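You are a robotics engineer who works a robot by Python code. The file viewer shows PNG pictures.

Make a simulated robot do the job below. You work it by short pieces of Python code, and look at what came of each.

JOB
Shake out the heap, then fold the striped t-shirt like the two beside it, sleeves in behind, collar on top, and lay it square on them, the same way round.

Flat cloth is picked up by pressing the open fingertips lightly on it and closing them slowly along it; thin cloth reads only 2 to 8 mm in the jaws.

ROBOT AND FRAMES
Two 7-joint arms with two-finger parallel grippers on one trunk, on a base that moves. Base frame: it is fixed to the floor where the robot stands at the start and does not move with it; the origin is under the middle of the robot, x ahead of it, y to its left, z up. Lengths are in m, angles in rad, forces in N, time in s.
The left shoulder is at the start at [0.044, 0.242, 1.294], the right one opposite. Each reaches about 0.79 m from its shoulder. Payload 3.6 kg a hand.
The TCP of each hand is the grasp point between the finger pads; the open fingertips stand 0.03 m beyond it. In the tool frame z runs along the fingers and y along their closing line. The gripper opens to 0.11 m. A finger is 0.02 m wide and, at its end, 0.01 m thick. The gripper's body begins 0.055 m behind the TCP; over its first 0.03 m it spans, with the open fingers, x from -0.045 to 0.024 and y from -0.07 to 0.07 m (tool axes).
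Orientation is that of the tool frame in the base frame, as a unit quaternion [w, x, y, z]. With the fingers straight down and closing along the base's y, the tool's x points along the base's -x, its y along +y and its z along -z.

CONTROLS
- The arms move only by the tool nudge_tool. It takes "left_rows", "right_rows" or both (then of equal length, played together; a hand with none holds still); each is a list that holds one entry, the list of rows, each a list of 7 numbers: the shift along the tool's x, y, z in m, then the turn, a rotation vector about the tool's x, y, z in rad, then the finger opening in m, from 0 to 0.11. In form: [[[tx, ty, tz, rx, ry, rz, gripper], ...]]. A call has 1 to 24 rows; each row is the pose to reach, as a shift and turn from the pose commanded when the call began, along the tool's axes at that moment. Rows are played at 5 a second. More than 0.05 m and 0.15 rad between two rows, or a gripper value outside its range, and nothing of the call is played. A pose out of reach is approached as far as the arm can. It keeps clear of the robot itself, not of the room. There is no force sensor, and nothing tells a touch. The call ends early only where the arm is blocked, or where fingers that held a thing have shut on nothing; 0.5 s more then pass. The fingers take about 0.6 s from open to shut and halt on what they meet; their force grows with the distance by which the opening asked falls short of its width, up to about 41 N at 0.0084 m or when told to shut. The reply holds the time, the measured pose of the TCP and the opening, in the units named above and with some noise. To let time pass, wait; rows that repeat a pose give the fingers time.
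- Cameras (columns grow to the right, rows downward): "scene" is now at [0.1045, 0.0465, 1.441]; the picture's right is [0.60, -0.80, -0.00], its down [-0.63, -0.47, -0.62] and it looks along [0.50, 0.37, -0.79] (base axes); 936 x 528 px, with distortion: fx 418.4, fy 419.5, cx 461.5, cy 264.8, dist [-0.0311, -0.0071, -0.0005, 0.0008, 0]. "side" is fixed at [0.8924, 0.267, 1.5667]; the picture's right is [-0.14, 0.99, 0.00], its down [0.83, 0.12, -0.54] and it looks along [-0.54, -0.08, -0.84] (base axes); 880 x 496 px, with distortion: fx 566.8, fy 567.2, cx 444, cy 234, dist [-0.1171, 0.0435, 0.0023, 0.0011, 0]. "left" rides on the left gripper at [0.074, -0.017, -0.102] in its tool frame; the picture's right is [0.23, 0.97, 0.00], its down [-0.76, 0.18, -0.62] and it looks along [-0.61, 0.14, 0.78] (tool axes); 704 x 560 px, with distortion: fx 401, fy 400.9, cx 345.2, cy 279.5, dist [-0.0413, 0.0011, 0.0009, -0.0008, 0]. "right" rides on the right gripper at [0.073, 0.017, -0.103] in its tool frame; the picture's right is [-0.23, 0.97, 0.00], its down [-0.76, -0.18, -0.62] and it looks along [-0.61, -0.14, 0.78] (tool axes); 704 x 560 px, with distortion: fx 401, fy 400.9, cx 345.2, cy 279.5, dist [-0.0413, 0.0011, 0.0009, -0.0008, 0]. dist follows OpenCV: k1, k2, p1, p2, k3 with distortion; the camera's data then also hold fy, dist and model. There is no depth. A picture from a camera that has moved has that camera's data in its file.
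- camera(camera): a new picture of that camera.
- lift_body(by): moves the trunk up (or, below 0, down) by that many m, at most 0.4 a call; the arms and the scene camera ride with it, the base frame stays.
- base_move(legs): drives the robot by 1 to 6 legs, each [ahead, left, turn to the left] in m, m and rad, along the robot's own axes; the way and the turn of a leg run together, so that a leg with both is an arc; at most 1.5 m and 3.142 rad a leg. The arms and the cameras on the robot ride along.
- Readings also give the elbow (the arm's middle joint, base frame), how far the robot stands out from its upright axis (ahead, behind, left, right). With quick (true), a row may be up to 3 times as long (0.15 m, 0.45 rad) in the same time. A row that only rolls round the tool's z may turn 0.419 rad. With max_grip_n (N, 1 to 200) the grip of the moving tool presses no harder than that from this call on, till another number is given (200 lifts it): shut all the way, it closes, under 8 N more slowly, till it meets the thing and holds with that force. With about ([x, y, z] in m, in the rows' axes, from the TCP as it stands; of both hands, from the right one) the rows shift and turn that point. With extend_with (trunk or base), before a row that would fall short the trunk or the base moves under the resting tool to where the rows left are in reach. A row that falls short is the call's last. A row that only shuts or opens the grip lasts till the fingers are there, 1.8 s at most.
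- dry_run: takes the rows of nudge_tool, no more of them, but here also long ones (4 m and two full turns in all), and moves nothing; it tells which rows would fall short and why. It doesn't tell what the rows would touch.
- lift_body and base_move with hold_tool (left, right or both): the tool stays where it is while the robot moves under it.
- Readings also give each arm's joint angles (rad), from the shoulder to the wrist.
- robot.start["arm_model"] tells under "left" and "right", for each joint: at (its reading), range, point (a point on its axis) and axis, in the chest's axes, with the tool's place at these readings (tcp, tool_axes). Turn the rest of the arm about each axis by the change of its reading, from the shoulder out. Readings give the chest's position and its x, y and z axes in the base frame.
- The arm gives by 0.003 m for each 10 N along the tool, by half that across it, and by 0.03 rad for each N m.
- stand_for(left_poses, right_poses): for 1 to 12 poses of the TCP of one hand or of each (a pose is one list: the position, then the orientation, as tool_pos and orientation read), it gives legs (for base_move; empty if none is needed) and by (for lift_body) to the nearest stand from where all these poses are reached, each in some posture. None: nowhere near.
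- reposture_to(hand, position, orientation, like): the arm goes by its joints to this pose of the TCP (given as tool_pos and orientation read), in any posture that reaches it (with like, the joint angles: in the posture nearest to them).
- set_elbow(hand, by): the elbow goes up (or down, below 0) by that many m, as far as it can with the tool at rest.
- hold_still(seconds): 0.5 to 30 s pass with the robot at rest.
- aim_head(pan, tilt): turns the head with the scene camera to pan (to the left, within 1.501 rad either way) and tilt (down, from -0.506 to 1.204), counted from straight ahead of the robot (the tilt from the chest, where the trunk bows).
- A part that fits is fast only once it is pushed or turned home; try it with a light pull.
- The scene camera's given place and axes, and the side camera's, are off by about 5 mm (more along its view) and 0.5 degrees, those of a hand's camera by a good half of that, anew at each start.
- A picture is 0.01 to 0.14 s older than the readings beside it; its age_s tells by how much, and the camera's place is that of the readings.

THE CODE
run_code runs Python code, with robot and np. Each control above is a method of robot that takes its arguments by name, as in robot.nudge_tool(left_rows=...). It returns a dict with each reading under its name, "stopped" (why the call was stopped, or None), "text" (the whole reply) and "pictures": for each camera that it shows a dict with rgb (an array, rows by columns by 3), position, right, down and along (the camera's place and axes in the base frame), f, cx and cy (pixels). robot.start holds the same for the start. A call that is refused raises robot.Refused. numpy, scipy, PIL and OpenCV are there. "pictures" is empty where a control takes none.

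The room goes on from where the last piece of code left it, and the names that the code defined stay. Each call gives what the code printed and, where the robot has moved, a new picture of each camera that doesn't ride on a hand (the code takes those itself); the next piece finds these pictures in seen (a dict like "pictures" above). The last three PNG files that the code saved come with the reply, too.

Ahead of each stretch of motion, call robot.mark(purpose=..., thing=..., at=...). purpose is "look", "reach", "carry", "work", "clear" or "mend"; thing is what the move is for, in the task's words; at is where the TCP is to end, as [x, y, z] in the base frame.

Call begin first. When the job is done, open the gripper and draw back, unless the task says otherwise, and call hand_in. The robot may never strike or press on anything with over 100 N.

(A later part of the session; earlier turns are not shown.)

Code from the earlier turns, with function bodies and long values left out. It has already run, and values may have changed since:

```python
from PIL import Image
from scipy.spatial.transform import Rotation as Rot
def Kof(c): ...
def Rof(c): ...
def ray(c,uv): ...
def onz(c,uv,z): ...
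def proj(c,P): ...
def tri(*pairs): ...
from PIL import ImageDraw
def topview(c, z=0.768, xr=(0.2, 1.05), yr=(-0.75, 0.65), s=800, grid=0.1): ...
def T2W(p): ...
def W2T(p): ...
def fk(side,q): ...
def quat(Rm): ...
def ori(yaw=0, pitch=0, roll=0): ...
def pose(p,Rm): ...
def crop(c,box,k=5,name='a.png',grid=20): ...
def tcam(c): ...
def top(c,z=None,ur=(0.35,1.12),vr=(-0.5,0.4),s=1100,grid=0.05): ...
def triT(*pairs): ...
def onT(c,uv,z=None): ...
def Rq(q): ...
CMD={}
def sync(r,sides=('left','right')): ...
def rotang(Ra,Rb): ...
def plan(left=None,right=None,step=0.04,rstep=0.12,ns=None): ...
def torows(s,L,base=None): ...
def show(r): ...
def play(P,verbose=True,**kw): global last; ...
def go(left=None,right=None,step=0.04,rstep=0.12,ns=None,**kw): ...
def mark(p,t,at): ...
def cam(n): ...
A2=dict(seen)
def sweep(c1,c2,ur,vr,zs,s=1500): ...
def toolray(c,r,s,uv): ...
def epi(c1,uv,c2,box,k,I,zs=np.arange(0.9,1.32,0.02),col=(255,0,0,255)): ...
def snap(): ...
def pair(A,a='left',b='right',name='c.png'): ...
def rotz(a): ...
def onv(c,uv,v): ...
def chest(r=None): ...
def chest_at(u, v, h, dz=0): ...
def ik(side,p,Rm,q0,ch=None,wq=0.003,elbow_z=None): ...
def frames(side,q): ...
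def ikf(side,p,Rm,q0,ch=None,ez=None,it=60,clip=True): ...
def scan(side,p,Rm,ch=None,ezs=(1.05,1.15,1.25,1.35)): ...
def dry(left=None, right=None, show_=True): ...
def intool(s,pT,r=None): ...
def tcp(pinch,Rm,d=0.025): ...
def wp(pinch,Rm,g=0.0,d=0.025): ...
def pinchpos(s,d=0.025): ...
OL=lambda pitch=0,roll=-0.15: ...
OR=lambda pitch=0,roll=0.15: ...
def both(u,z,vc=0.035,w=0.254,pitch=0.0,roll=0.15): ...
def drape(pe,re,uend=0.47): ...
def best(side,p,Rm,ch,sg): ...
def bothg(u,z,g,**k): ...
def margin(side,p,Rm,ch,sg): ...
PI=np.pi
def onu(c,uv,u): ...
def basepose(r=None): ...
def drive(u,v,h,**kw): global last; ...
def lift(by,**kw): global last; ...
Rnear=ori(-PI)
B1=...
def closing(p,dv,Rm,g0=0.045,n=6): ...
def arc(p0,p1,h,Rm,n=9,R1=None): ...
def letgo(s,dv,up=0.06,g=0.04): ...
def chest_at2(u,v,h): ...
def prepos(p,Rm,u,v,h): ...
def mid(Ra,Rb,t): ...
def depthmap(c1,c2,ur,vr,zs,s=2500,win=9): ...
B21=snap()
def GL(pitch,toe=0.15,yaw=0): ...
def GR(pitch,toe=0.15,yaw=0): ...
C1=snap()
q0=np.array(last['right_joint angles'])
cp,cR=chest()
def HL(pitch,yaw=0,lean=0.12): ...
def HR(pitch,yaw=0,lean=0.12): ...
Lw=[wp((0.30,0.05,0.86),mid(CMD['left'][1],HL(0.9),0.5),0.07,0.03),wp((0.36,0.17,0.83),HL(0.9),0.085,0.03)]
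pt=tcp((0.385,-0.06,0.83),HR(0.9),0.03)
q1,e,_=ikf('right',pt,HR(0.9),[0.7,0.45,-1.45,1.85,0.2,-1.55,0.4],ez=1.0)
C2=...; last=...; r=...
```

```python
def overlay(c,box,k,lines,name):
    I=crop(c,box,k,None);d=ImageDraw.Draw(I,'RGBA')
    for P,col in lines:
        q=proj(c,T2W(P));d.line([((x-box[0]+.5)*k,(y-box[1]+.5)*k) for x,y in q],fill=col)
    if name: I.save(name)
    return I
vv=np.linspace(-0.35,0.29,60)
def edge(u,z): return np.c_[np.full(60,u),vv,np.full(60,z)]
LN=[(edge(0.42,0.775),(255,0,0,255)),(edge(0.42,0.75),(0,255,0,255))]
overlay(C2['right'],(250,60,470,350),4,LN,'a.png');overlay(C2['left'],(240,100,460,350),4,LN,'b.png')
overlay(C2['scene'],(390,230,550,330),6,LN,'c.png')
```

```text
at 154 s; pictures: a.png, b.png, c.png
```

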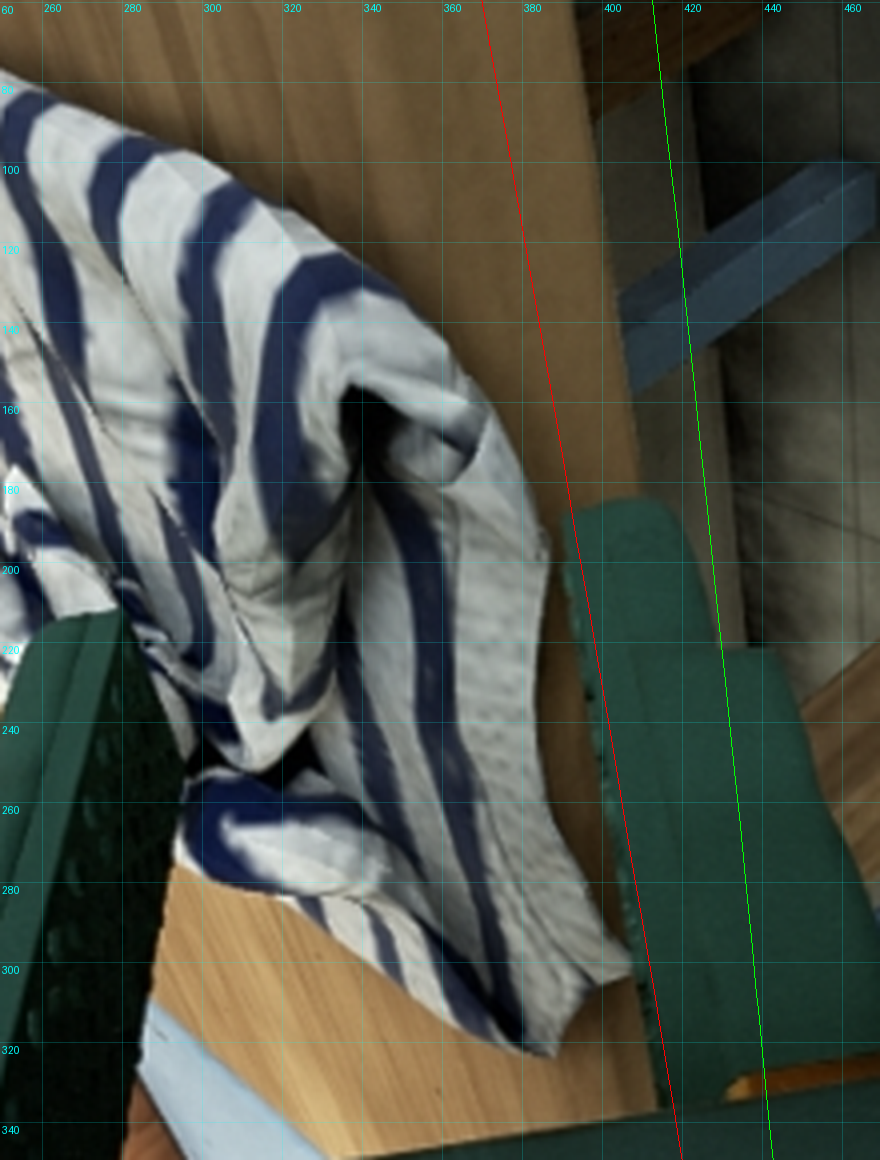

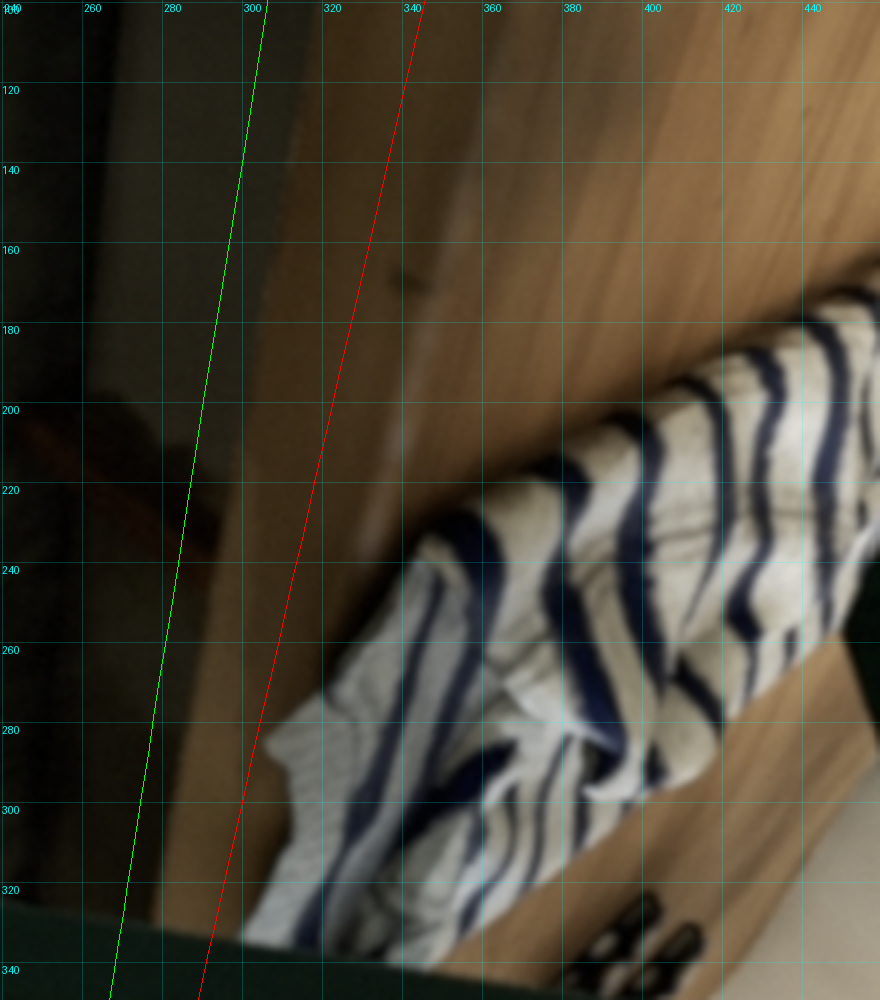

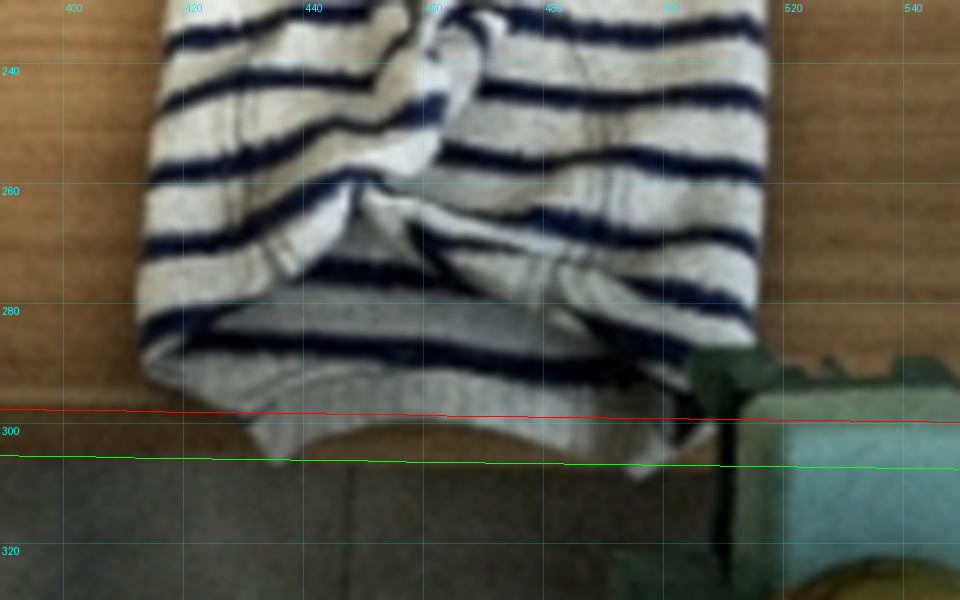

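```python
print('neckL',triT((C2['left'],(306,286)),(C2['right'],(408,301))),triT((C2['left'],(306,286)),(B21['left'],(283,300))))
print('cornerL',triT((C2['left'],(346,232)),(C2['right'],(388,323))),triT((C2['left'],(346,232)),(C2['scene'],(413,289))))
print('neckR',triT((C2['right'],(386,198)),(C2['scene'],(496,309))),triT((C2['right'],(386,198)),(C2['side'],(386,223))))
print('cornerR',triT((C2['right'],(364,148)),(C2['side'],(375,231))))
def upper(pu,Rm,g):
    # TCP for which the upper finger's inner tip edge is at pu
    y=W2T(Rm[:,1]);y=y if y[2]>0 else -y
    return (np.array(pu,float)-0.03*W2T(Rm[:,2])-y*g/2,Rm,g)
def edgegrip(H,v,u0,zc,g0,ul=0.416,n=6):
    Rm=H(0.9);out=[upper((u0-0.035,v,zc+0.032),Rm,g0),upper((u0-0.003,v,zc+0.024),Rm,g0),upper((u0,v,zc+0.004),Rm,g0)]
    cl=[]
    for k in range(1,n+1):
        g=g0*(1-k/n)+0.006*k/n
        w=upper((u0+(ul+0.622*0.006-u0)*k/n,v,zc),Rm,g);cl.append((w[0],Rm,g if k<n else 0.0))
    return out,cl
aL,cL=edgegrip(HL,0.078,0.468,0.789,0.09);aR,cR_=edgegrip(HR,-0.055,0.456,0.787,0.075)
for w in aL+cL:
    y=W2T(w[1][:,1]);y=y if y[2]>0 else -y
    print(w[0]+0.03*W2T(w[1][:,2])-y*w[2]/2,w[2])
r=dry(aL+cL,aR+cR_)
```

```text
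neckL (array([0.4137, 0.054 , 0.7825]), array([0.0008, 0.0008])) (array([0.4098, 0.0482, 0.7852]), array([0.0074, 0.0074]))
cornerL (array([0.4383, 0.0949, 0.7866]), array([0.0002, 0.0002])) (array([0.4324, 0.0971, 0.7872]), array([0.0027, 0.0027]))
neckR (array([ 0.3973, -0.0389,  0.7928]), array([0.0053, 0.0053])) (array([ 0.3993, -0.0442,  0.7969]), array([0.0009, 0.0009]))
cornerR (array([ 0.4102, -0.0648,  0.7951]), array([0.0002, 0.0002]))
[0.3771 0.078  0.7505] 0.09
[0.4091 0.078  0.7425] 0.09
[0.4121 0.078  0.7225] 0.09
[0.4127 0.078  0.7295] 0.076
[0.4134 0.078  0.7404] 0.062000000000000006
[0.414  0.078  0.7514] 0.048
[0.4147 0.078  0.7624] 0.034
[0.4153 0.078  0.7733] 0.019999999999999997
[0.4179 0.078  0.7867] 0.0
every row is in reach
at 154 s; pictures: scene, side
```

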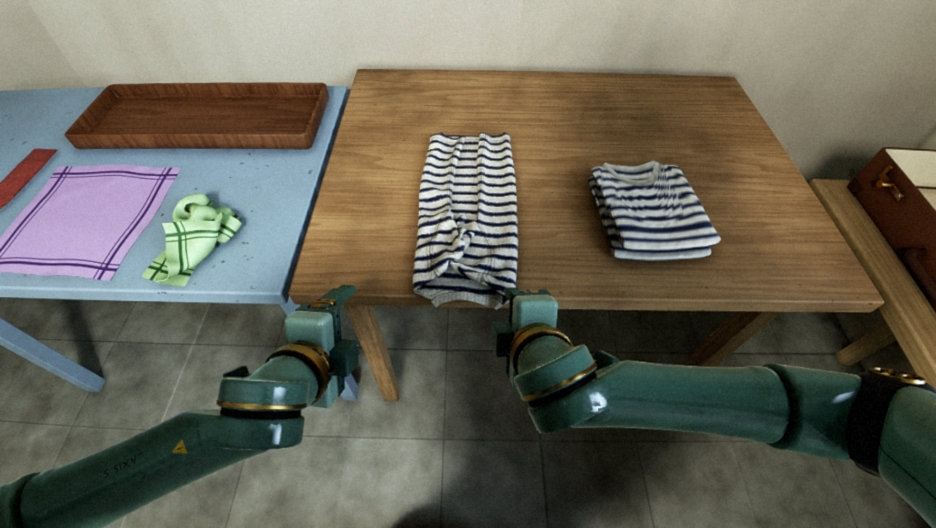

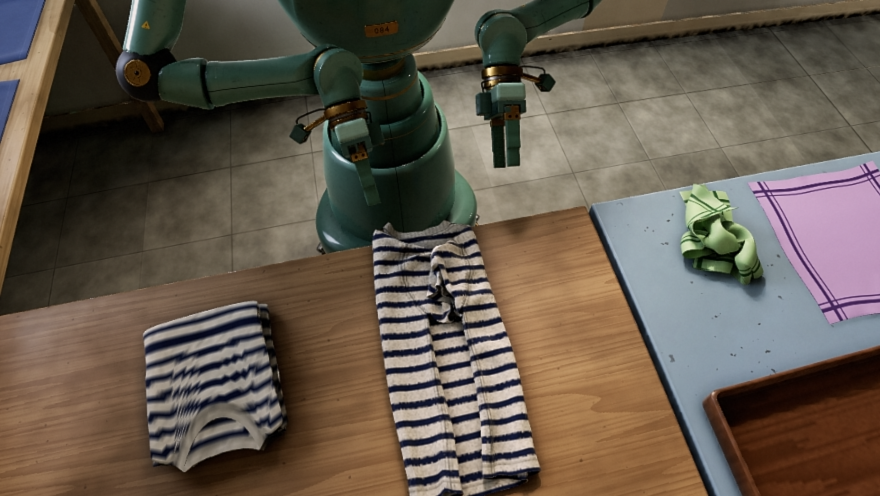

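```python
import inspect
A=snap();pair(A)
Image.fromarray(A['side']['rgb']).save('a.png');Image.fromarray(A['scene']['rgb']).save('b.png')
show(last);print(basepose())
for w in aL+cL: print(np.round(w[0],3),round(w[2],3))
for w in aR+cR_: print(np.round(w[0],3),round(w[2],3))
```

```text
left T [0.3368 0.174  0.8489] cmd [0.3367 0.1736 0.8485] rot err 0.007 gap 0.085 elbow [0.0382 0.4452 0.9721] q [0.265, 0.737, -0.951, 2.21, 0.131, -1.319, -0.03]
right T [ 0.361  -0.0631  0.8487] cmd [ 0.361  -0.0631  0.8487] rot err 0.000 gap 0.0401 elbow [ 0.1711 -0.3707  0.994 ] q [0.777, 0.564, -1.494, 2.061, 0.295, -1.646, 0.456]
t 154.1 stopped None chest [-0.0266  0.0102  1.2163]
(np.float64(-0.07108853951099448), np.float64(0.00851525397118482), 0.021176836287741474)
[0.382 0.082 0.804] 0.09
[0.414 0.082 0.796] 0.09
[0.417 0.082 0.776] 0.09
[0.413 0.082 0.778] 0.076
[0.409 0.082 0.783] 0.062
[0.406 0.082 0.789] 0.048
[0.402 0.082 0.794] 0.034
[0.398 0.082 0.8  ] 0.02
[0.395 0.082 0.805] 0.0
[ 0.374 -0.059  0.808] 0.075
[ 0.406 -0.059  0.8  ] 0.075
[ 0.409 -0.059  0.78 ] 0.075
[ 0.407 -0.059  0.781] 0.064
[ 0.404 -0.059  0.785] 0.052
[ 0.402 -0.059  0.79 ] 0.041
[ 0.399 -0.059  0.794] 0.029
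[ 0.397 -0.059  0.799] 0.017
[ 0.395 -0.059  0.803] 0.0
at 154 s; pictures: c.png, a.png, b.png
```

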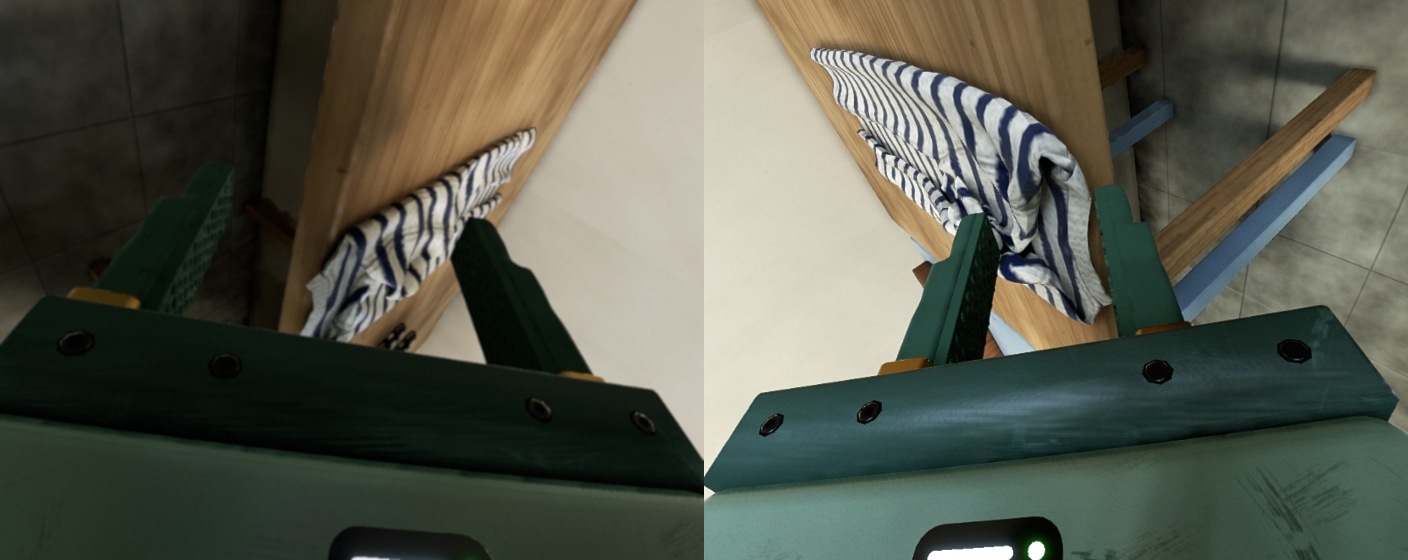

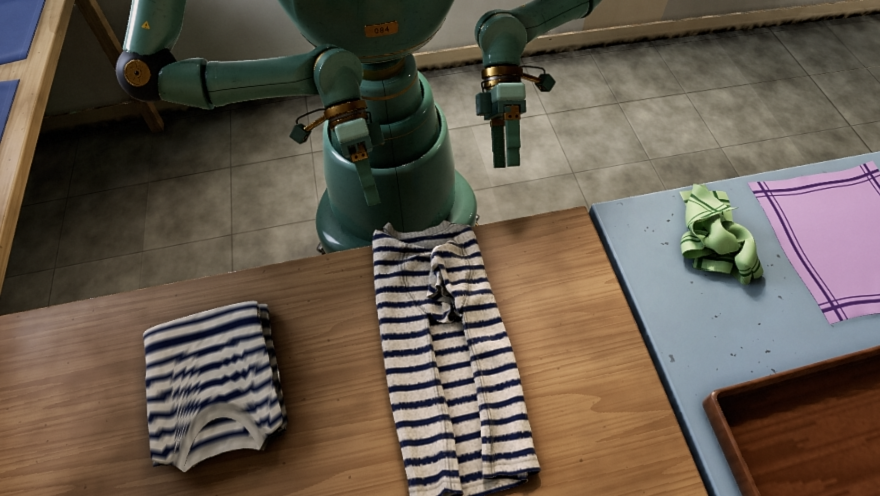

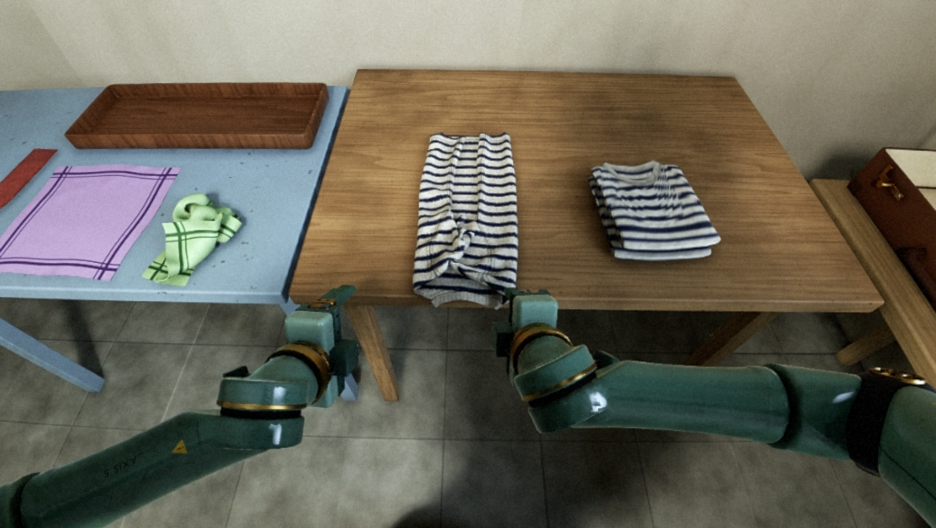

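```python
crop(A['side'],(350,195,510,335),7,'a.png');crop(A['scene'],(395,205,545,325),7,'b.png')
top(A['side'],0.78,(0.35,0.9),(-0.5,0.2),1600).save('c.png')
```

```text
at 154 s; pictures: a.png, b.png, c.png
```

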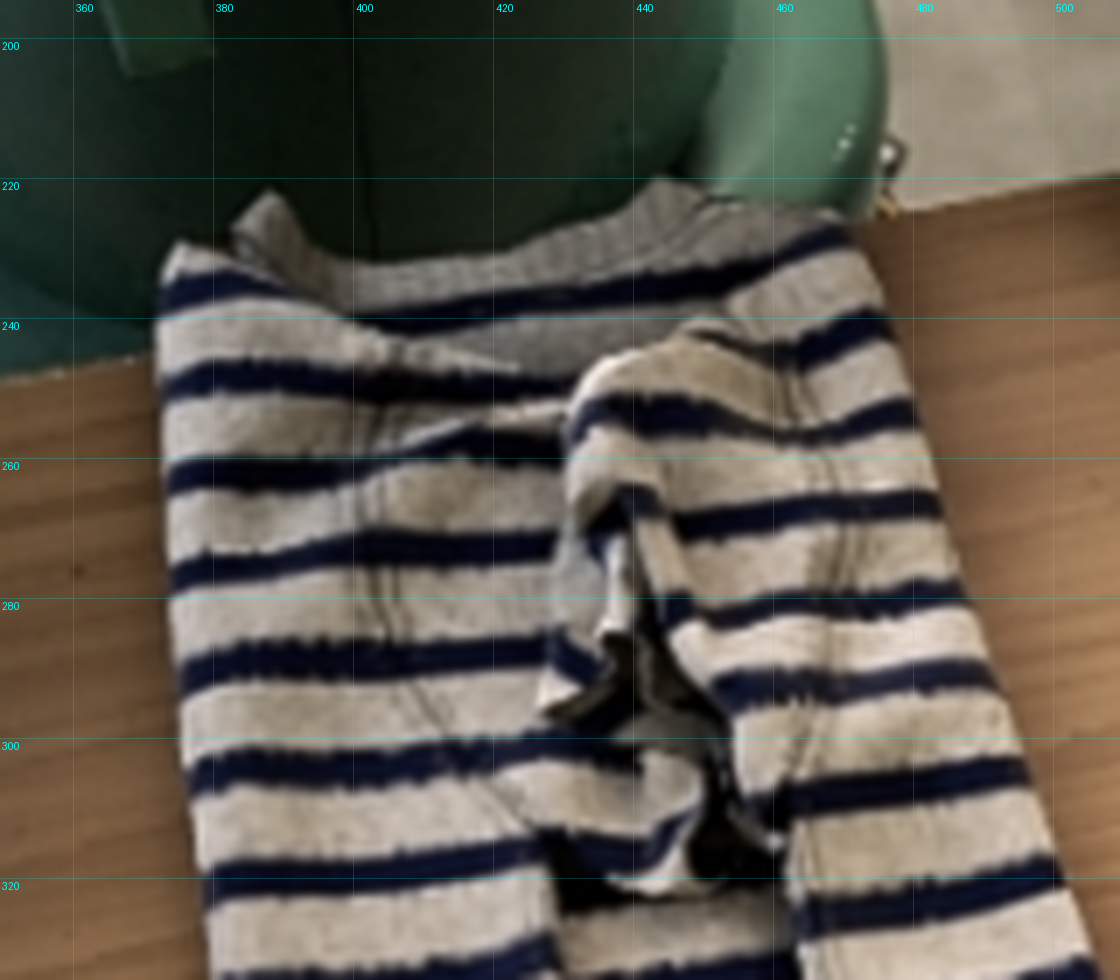

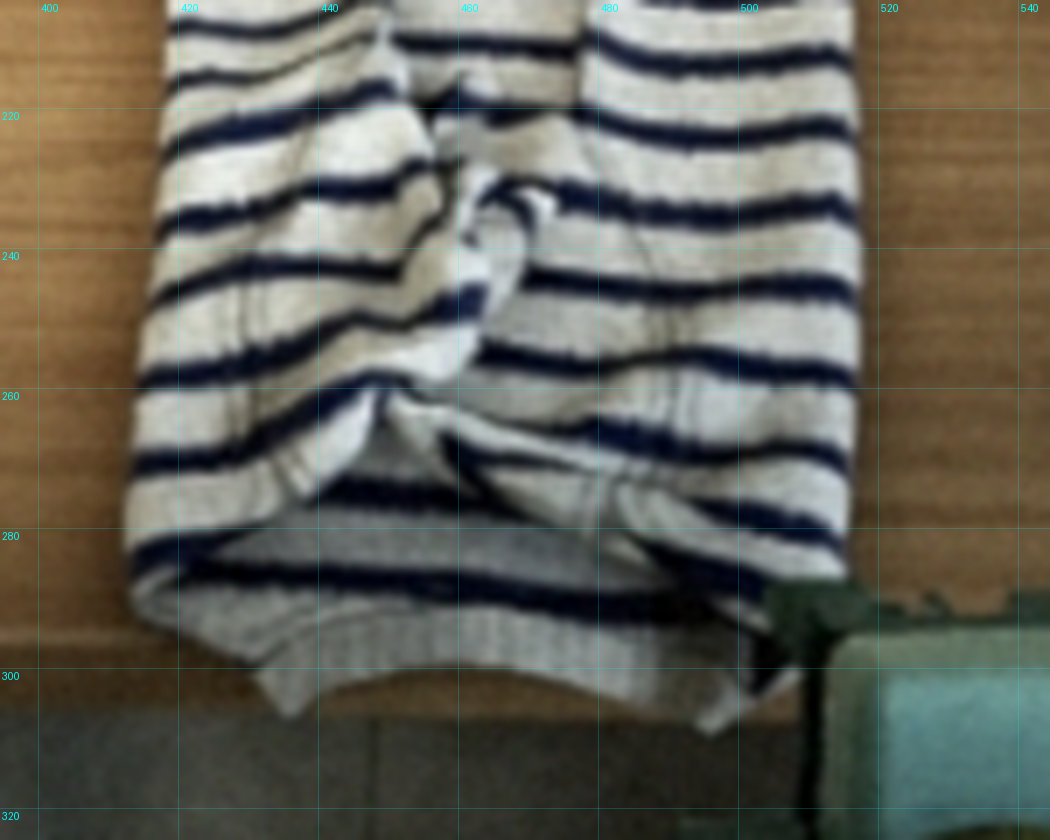

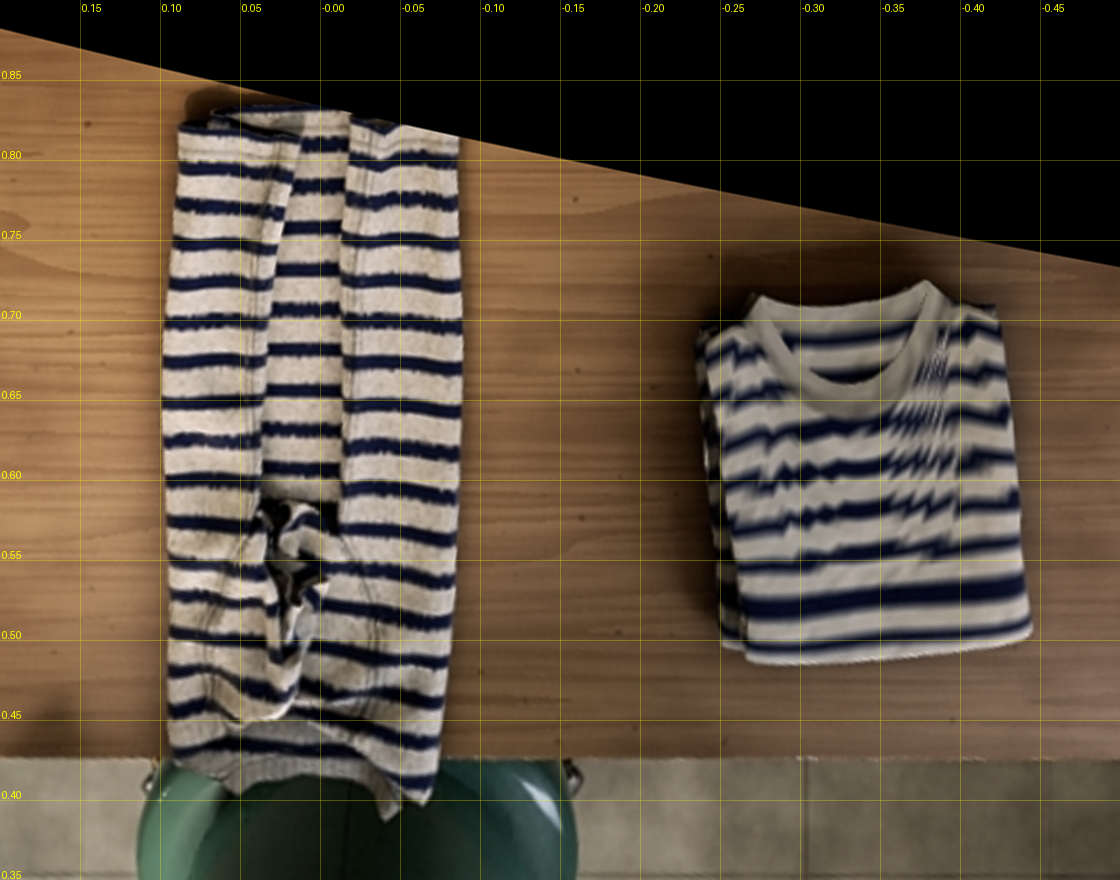

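```python
aL,cL=edgegrip(HL,0.078,0.467,0.789,0.09); aR,cR_=edgegrip(HR,-0.055,0.448,0.787,0.075)
r=dry(aL+cL,aR+cR_)
if 'every row' in r['text']:
    mark('reach','striped t-shirt, both shoulders',aL[-1][0])
    go(aL,aR)
    A=snap();pair(A)
    crop(A['side'],(330,150,540,320),5,'a.png')
```

```text
every row is in reach
["left joints allow a turn about the tool's z of: [4.363, -1.745]", "right joints allow a turn about the tool's z of: [3.316, -4.363]"]
left T [0.4153 0.0813 0.7767] cmd [0.4157 0.0816 0.7763] rot err 0.005 gap 0.0911 elbow [0.0986 0.3367 0.9329] q [0.45, 0.349, -1.051, 1.658, -0.005, -1.15, -0.07]
right T [ 0.4018 -0.0593  0.78  ] cmd [ 0.4014 -0.0586  0.7801] rot err 0.003 gap 0.0751 elbow [ 0.1818 -0.3468  0.989 ] q [0.806, 0.482, -1.567, 1.73, 0.15, -1.356, 0.464]
t 155.6 stopped None chest [-0.0265  0.0103  1.2163]
at 159 s; pictures: scene, side, c.png, a.png
```

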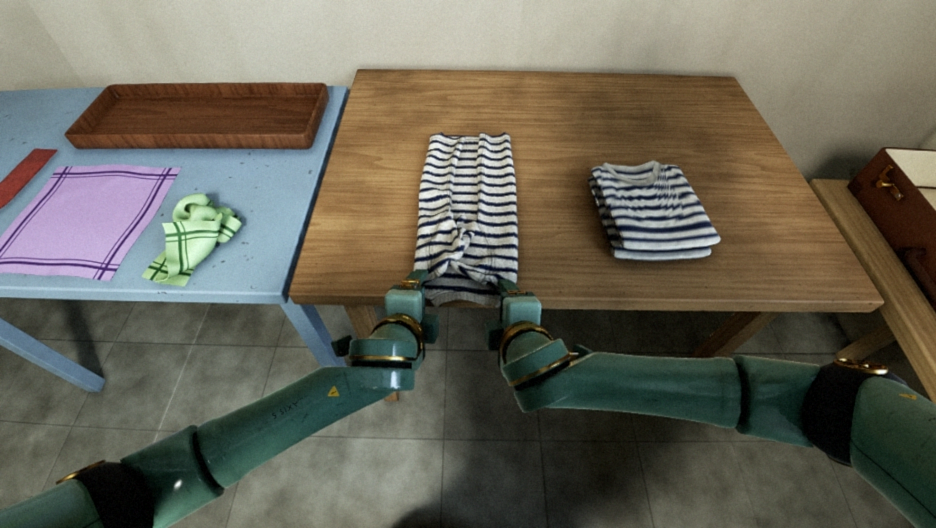

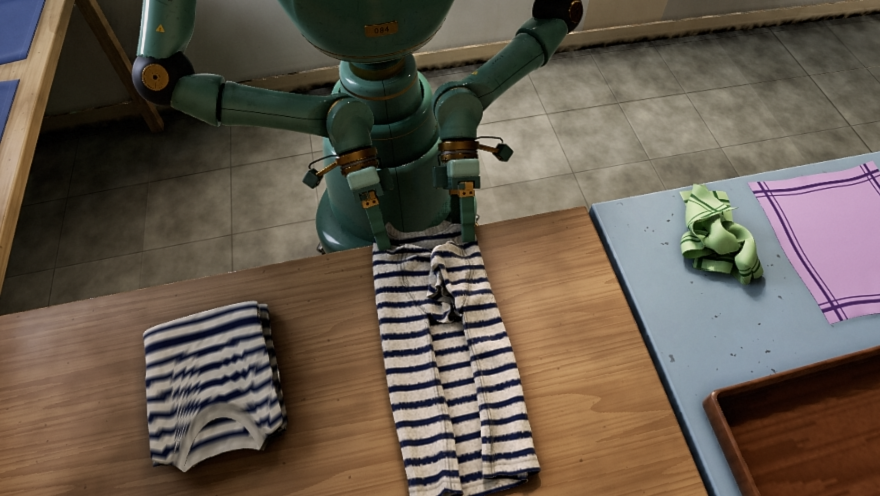

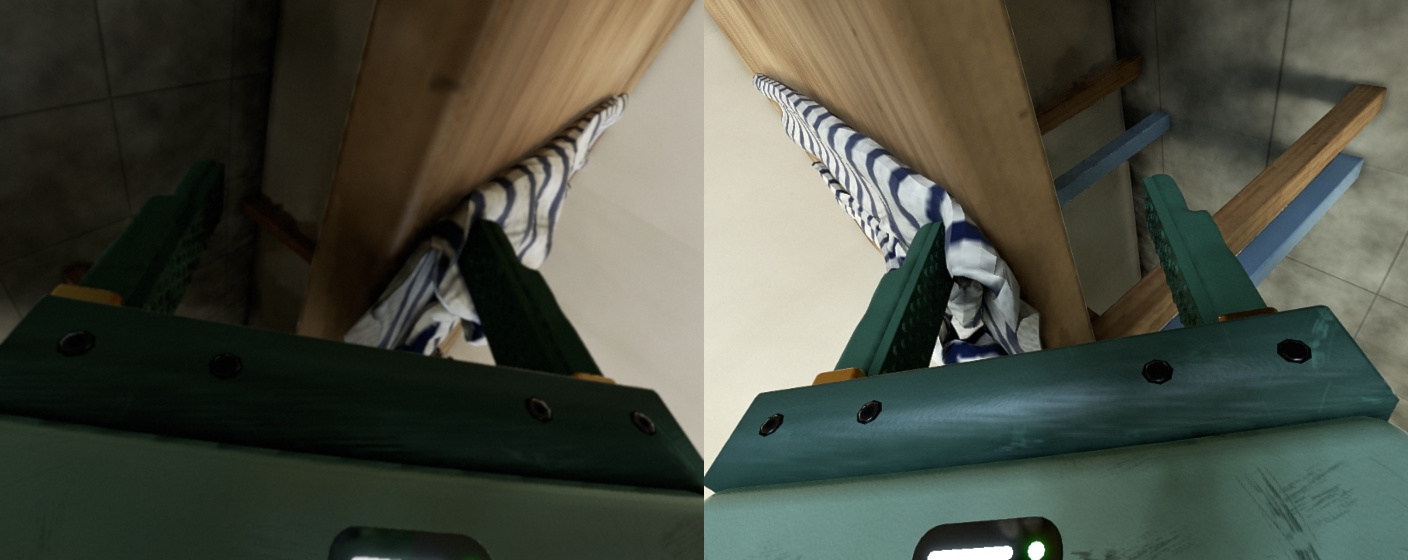

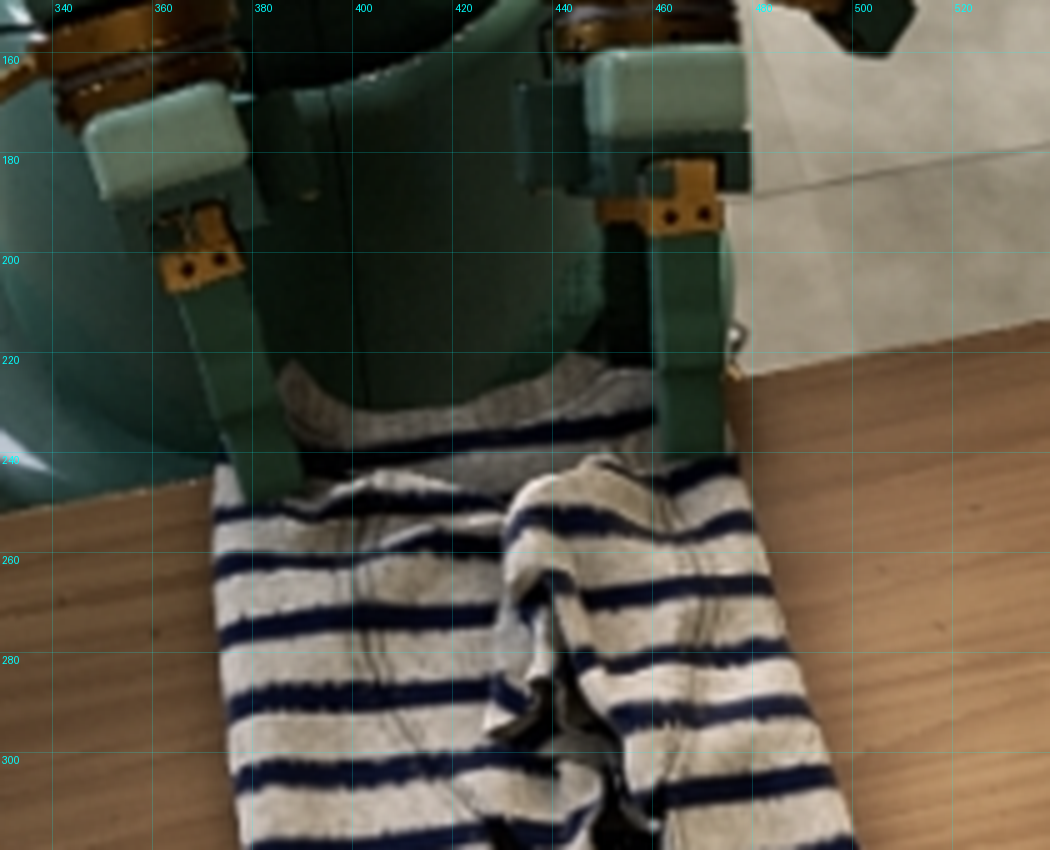

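```python
def gam(c,g=0.6):
    d=dict(c);d['rgb']=(255*(c['rgb']/255.)**g).astype(np.uint8);return d
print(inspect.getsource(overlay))
a=crop(gam(A['left']),(290,120,600,380),4,'a.png');b=crop(A['right'],(140,120,420,380),4,'b.png')
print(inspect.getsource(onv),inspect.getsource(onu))
```

```text
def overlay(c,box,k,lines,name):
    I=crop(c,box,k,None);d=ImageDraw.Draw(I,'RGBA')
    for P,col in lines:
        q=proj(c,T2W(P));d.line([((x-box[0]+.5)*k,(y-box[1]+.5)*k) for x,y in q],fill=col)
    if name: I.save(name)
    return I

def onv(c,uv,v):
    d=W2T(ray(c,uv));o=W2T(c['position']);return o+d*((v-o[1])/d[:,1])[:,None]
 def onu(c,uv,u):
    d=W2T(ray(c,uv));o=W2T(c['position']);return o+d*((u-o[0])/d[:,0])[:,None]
at 159 s; pictures: a.png, b.png
```

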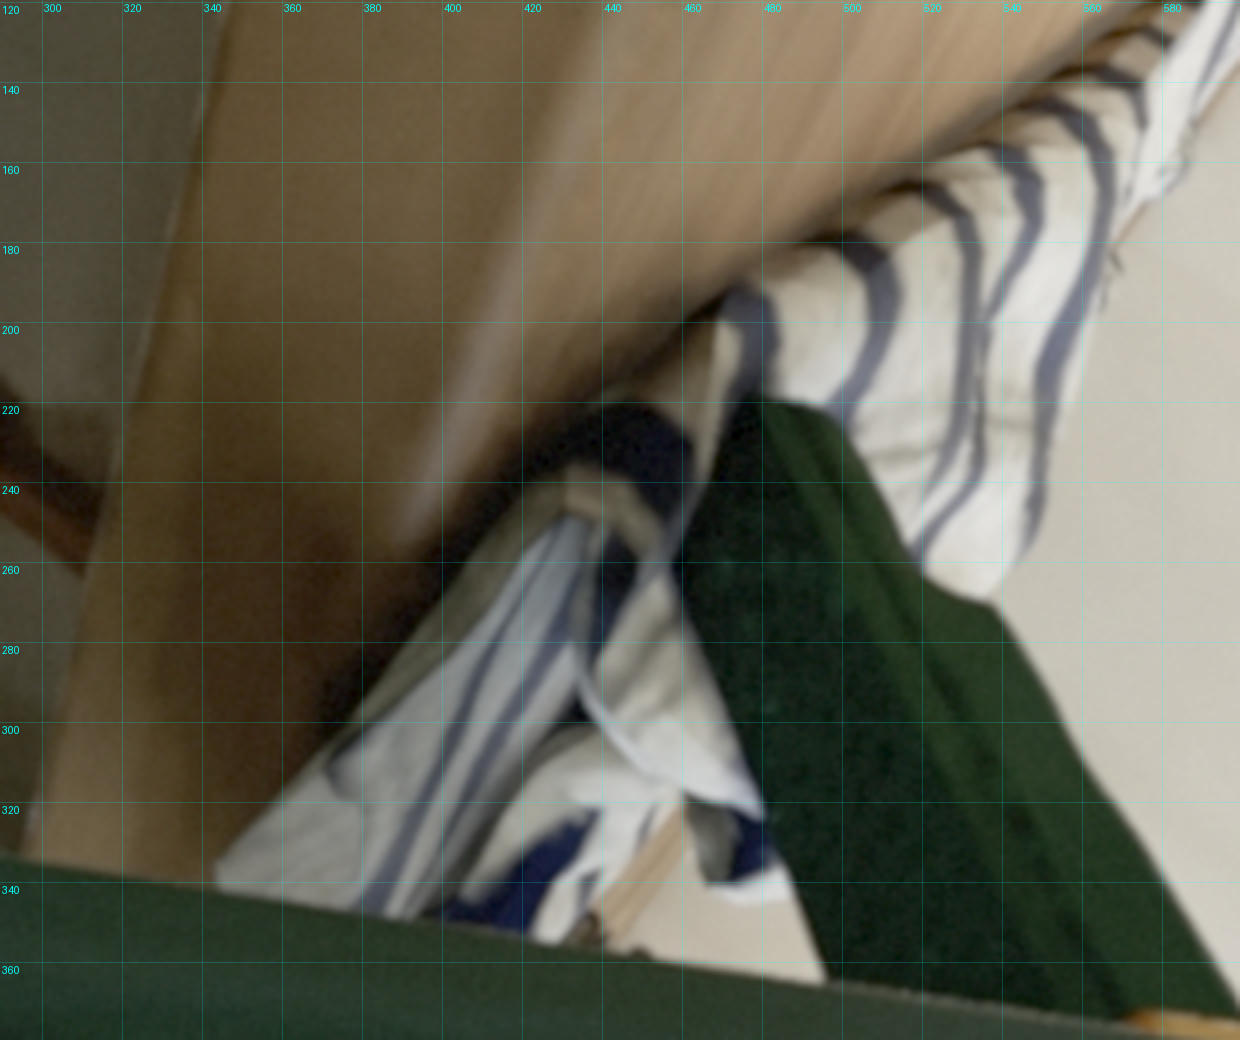

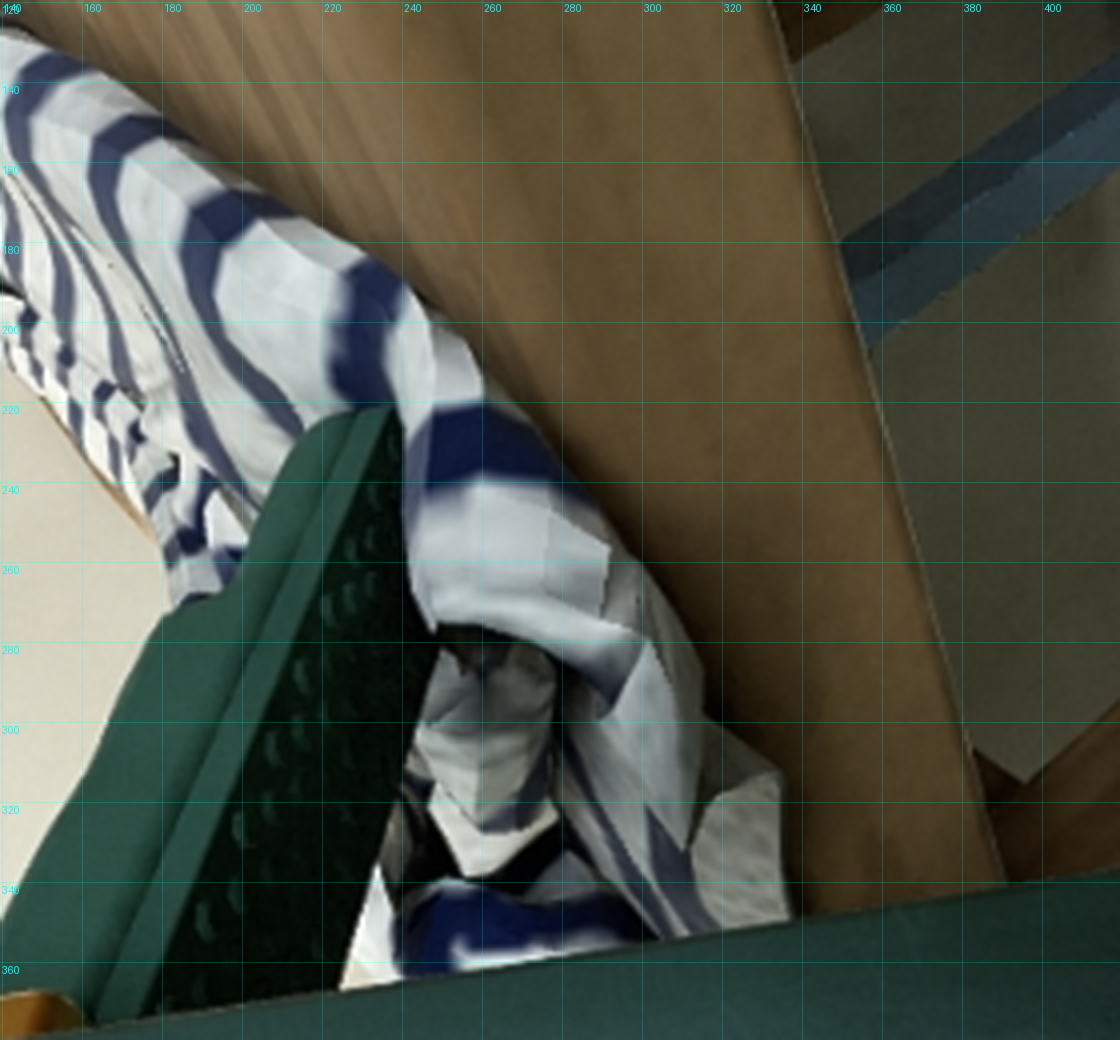

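```python
go([upper((0.467,0.078,0.788),HL(0.9),0.09)],[upper((0.448,-0.055,0.786),HR(0.9),0.075)])
A=snap()
a=crop(gam(A['left']),(290,120,600,380),4,'a.png');b=crop(A['right'],(140,120,420,380),4,'b.png')
```

```text
["left joints allow a turn about the tool's z of: [4.363, -1.745]", "right joints allow a turn about the tool's z of: [3.316, -4.363]"]
left T [0.4157 0.0817 0.772 ] cmd [0.4157 0.0816 0.7713] rot err 0.005 gap 0.0911 elbow [0.0984 0.3359 0.932 ] q [0.45, 0.346, -1.054, 1.641, -0.021, -1.133, -0.065]
right T [ 0.4019 -0.0592  0.7769] cmd [ 0.4014 -0.0586  0.7751] rot err 0.002 gap 0.0751 elbow [ 0.1814 -0.3457  0.988 ] q [0.803, 0.478, -1.571, 1.717, 0.136, -1.347, 0.468]
t 163.4 stopped None chest [-0.027   0.0102  1.2164]
at 163 s; pictures: scene, side, a.png, b.png
```

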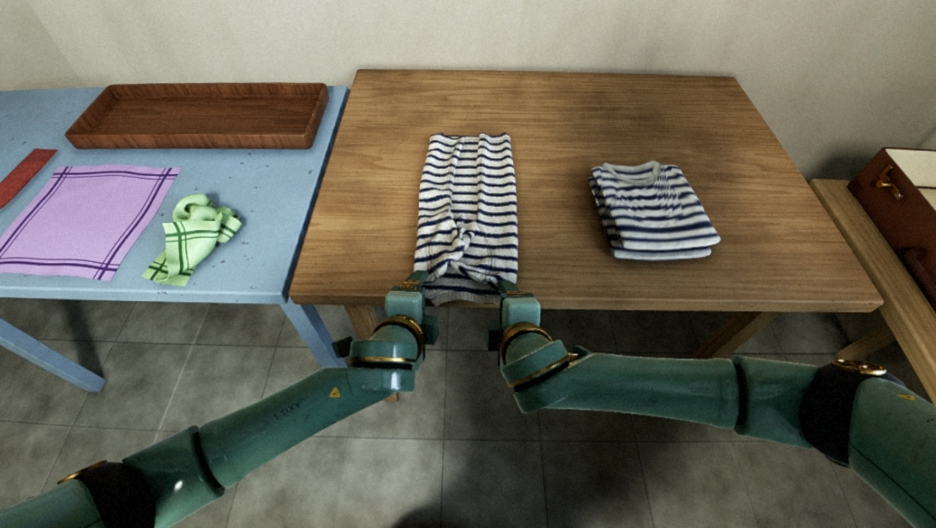

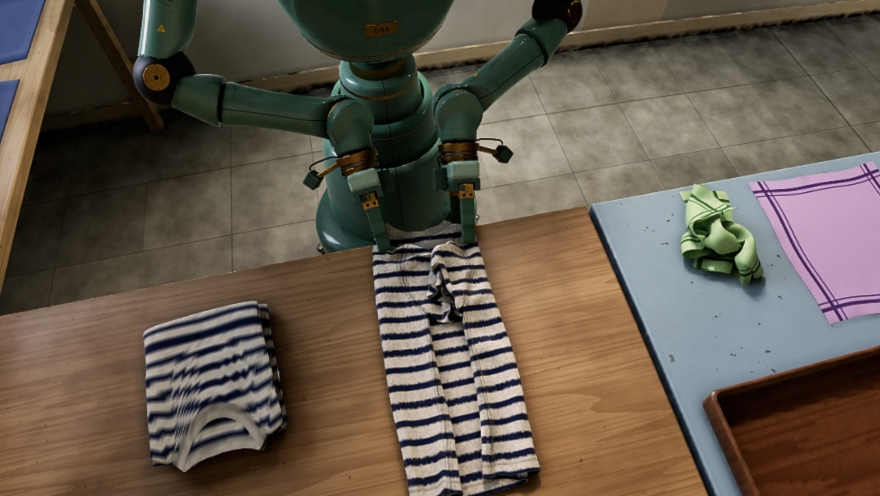

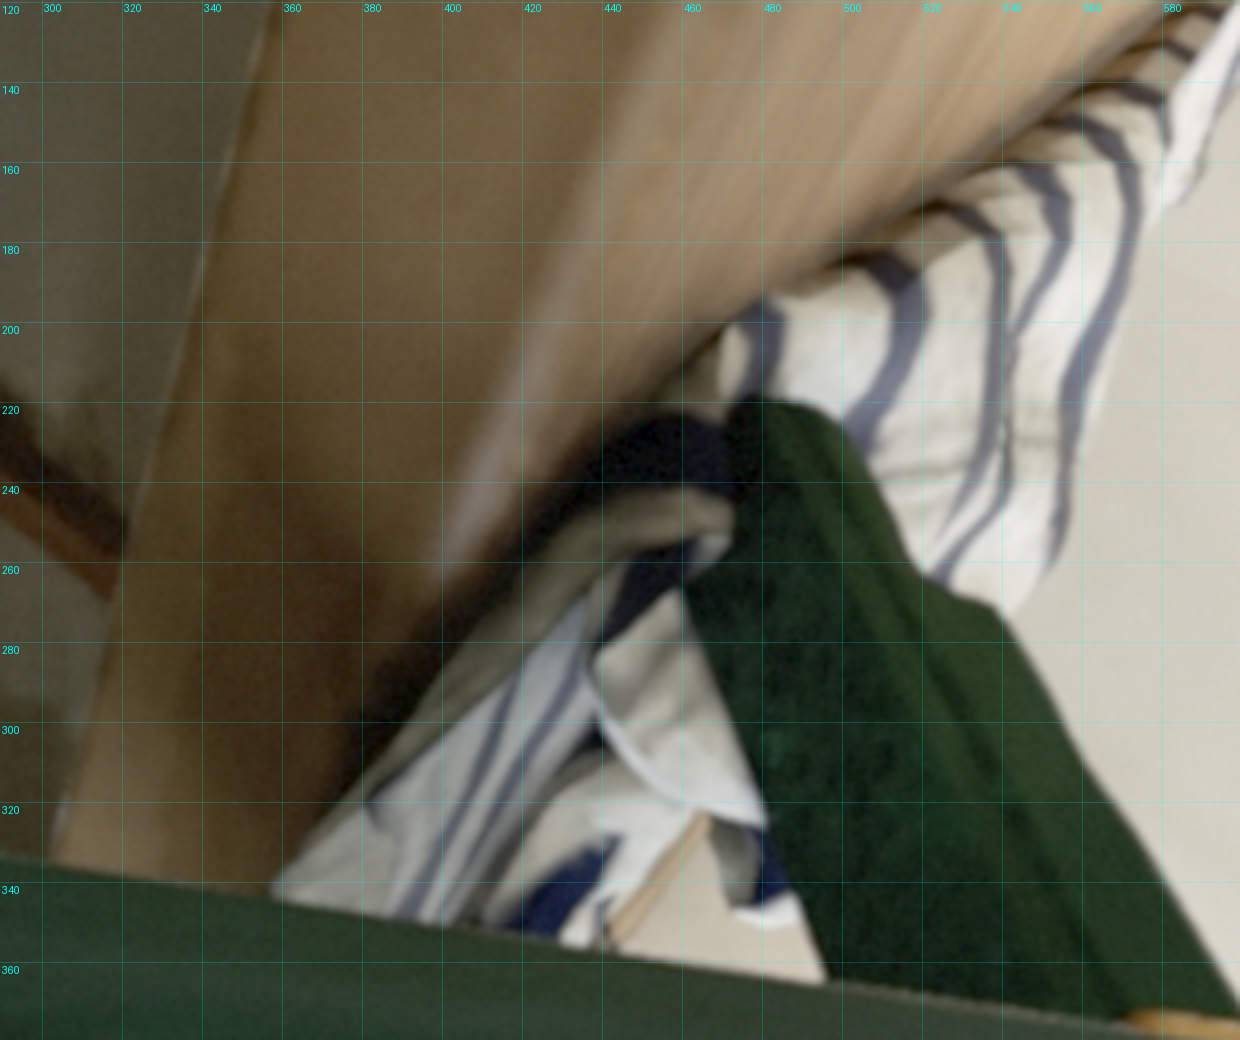

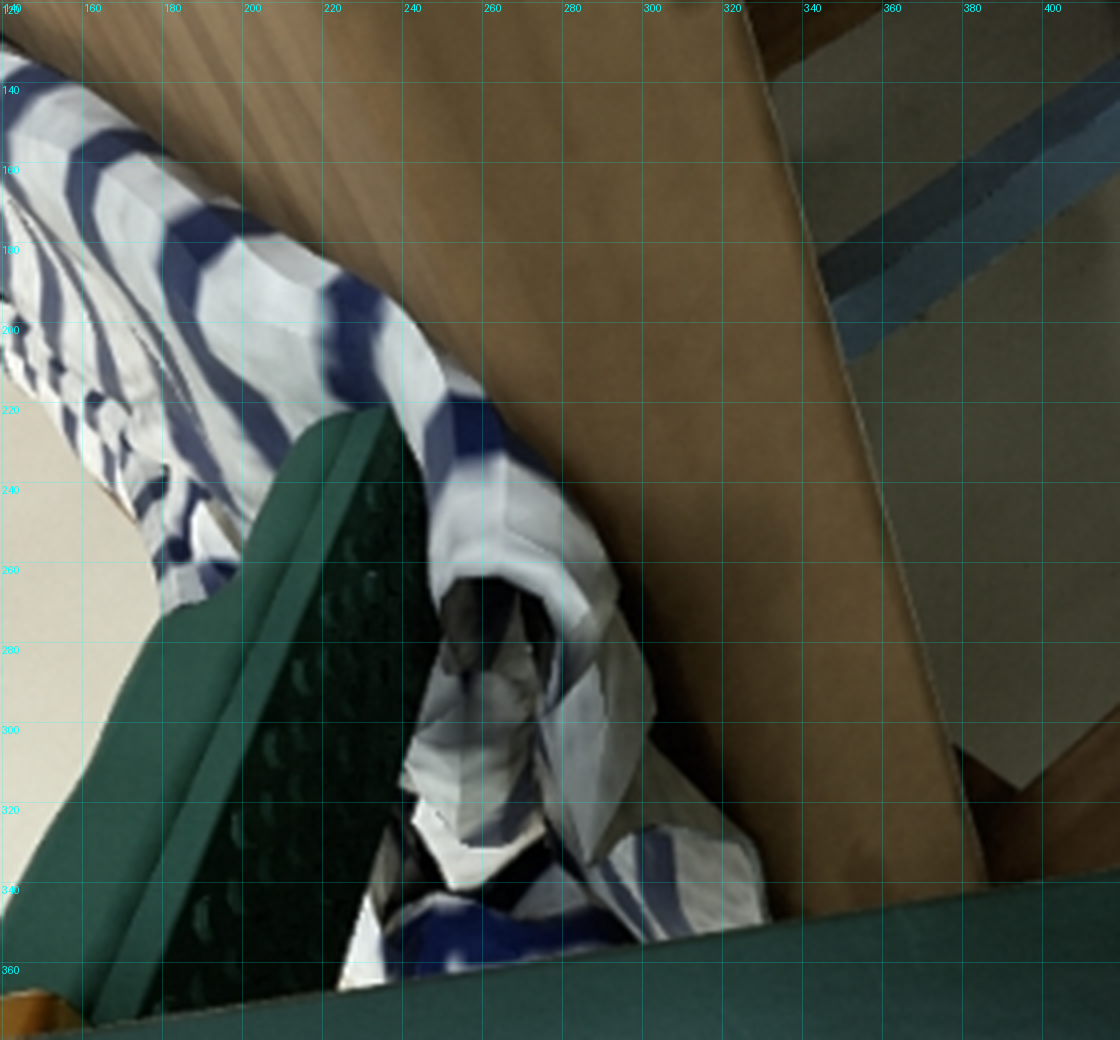

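```python
print(last['time_s'],CMD['left'][0],CMD['right'][0])
_,cL=edgegrip(HL,0.078,0.467,0.7865,0.09); _,cR_=edgegrip(HR,-0.055,0.448,0.7862,0.075)
cL=[upper((0.466,0.078,0.7862),HL(0.9),0.09)]+cL+[cL[-1]]; cR_=[upper((0.447,-0.055,0.786),HR(0.9),0.075)]+cR_+[cR_[-1]]
mark('reach','striped t-shirt, both shoulders',cL[-1][0])
go(cL,cR_)
A=snap();pair(A)
crop(A['side'],(330,150,540,320),5,'a.png')
```

```text
163.4 [0.4157 0.0816 0.7713] [ 0.4014 -0.0586  0.7751]
["left joints allow a turn about the tool's z of: [4.363, -1.745]", "right joints allow a turn about the tool's z of: [3.316, -4.363]"]
left T [0.3941 0.0817 0.8034] cmd [0.3945 0.0816 0.8027] rot err 0.006 gap 0.0044 elbow [0.0843 0.3441 0.9291] q [0.398, 0.372, -1.019, 1.813, 0.035, -1.272, -0.08]
right T [ 0.3942 -0.0582  0.8049] cmd [ 0.3945 -0.0586  0.8024] rot err 0.008 gap 0.0041 elbow [ 0.1834 -0.3549  0.9932] q [0.82, 0.508, -1.555, 1.834, 0.201, -1.447, 0.466]
t 165.8 stopped None chest [-0.0266  0.0105  1.2152]
at 166 s; pictures: scene, side, c.png, a.png
```

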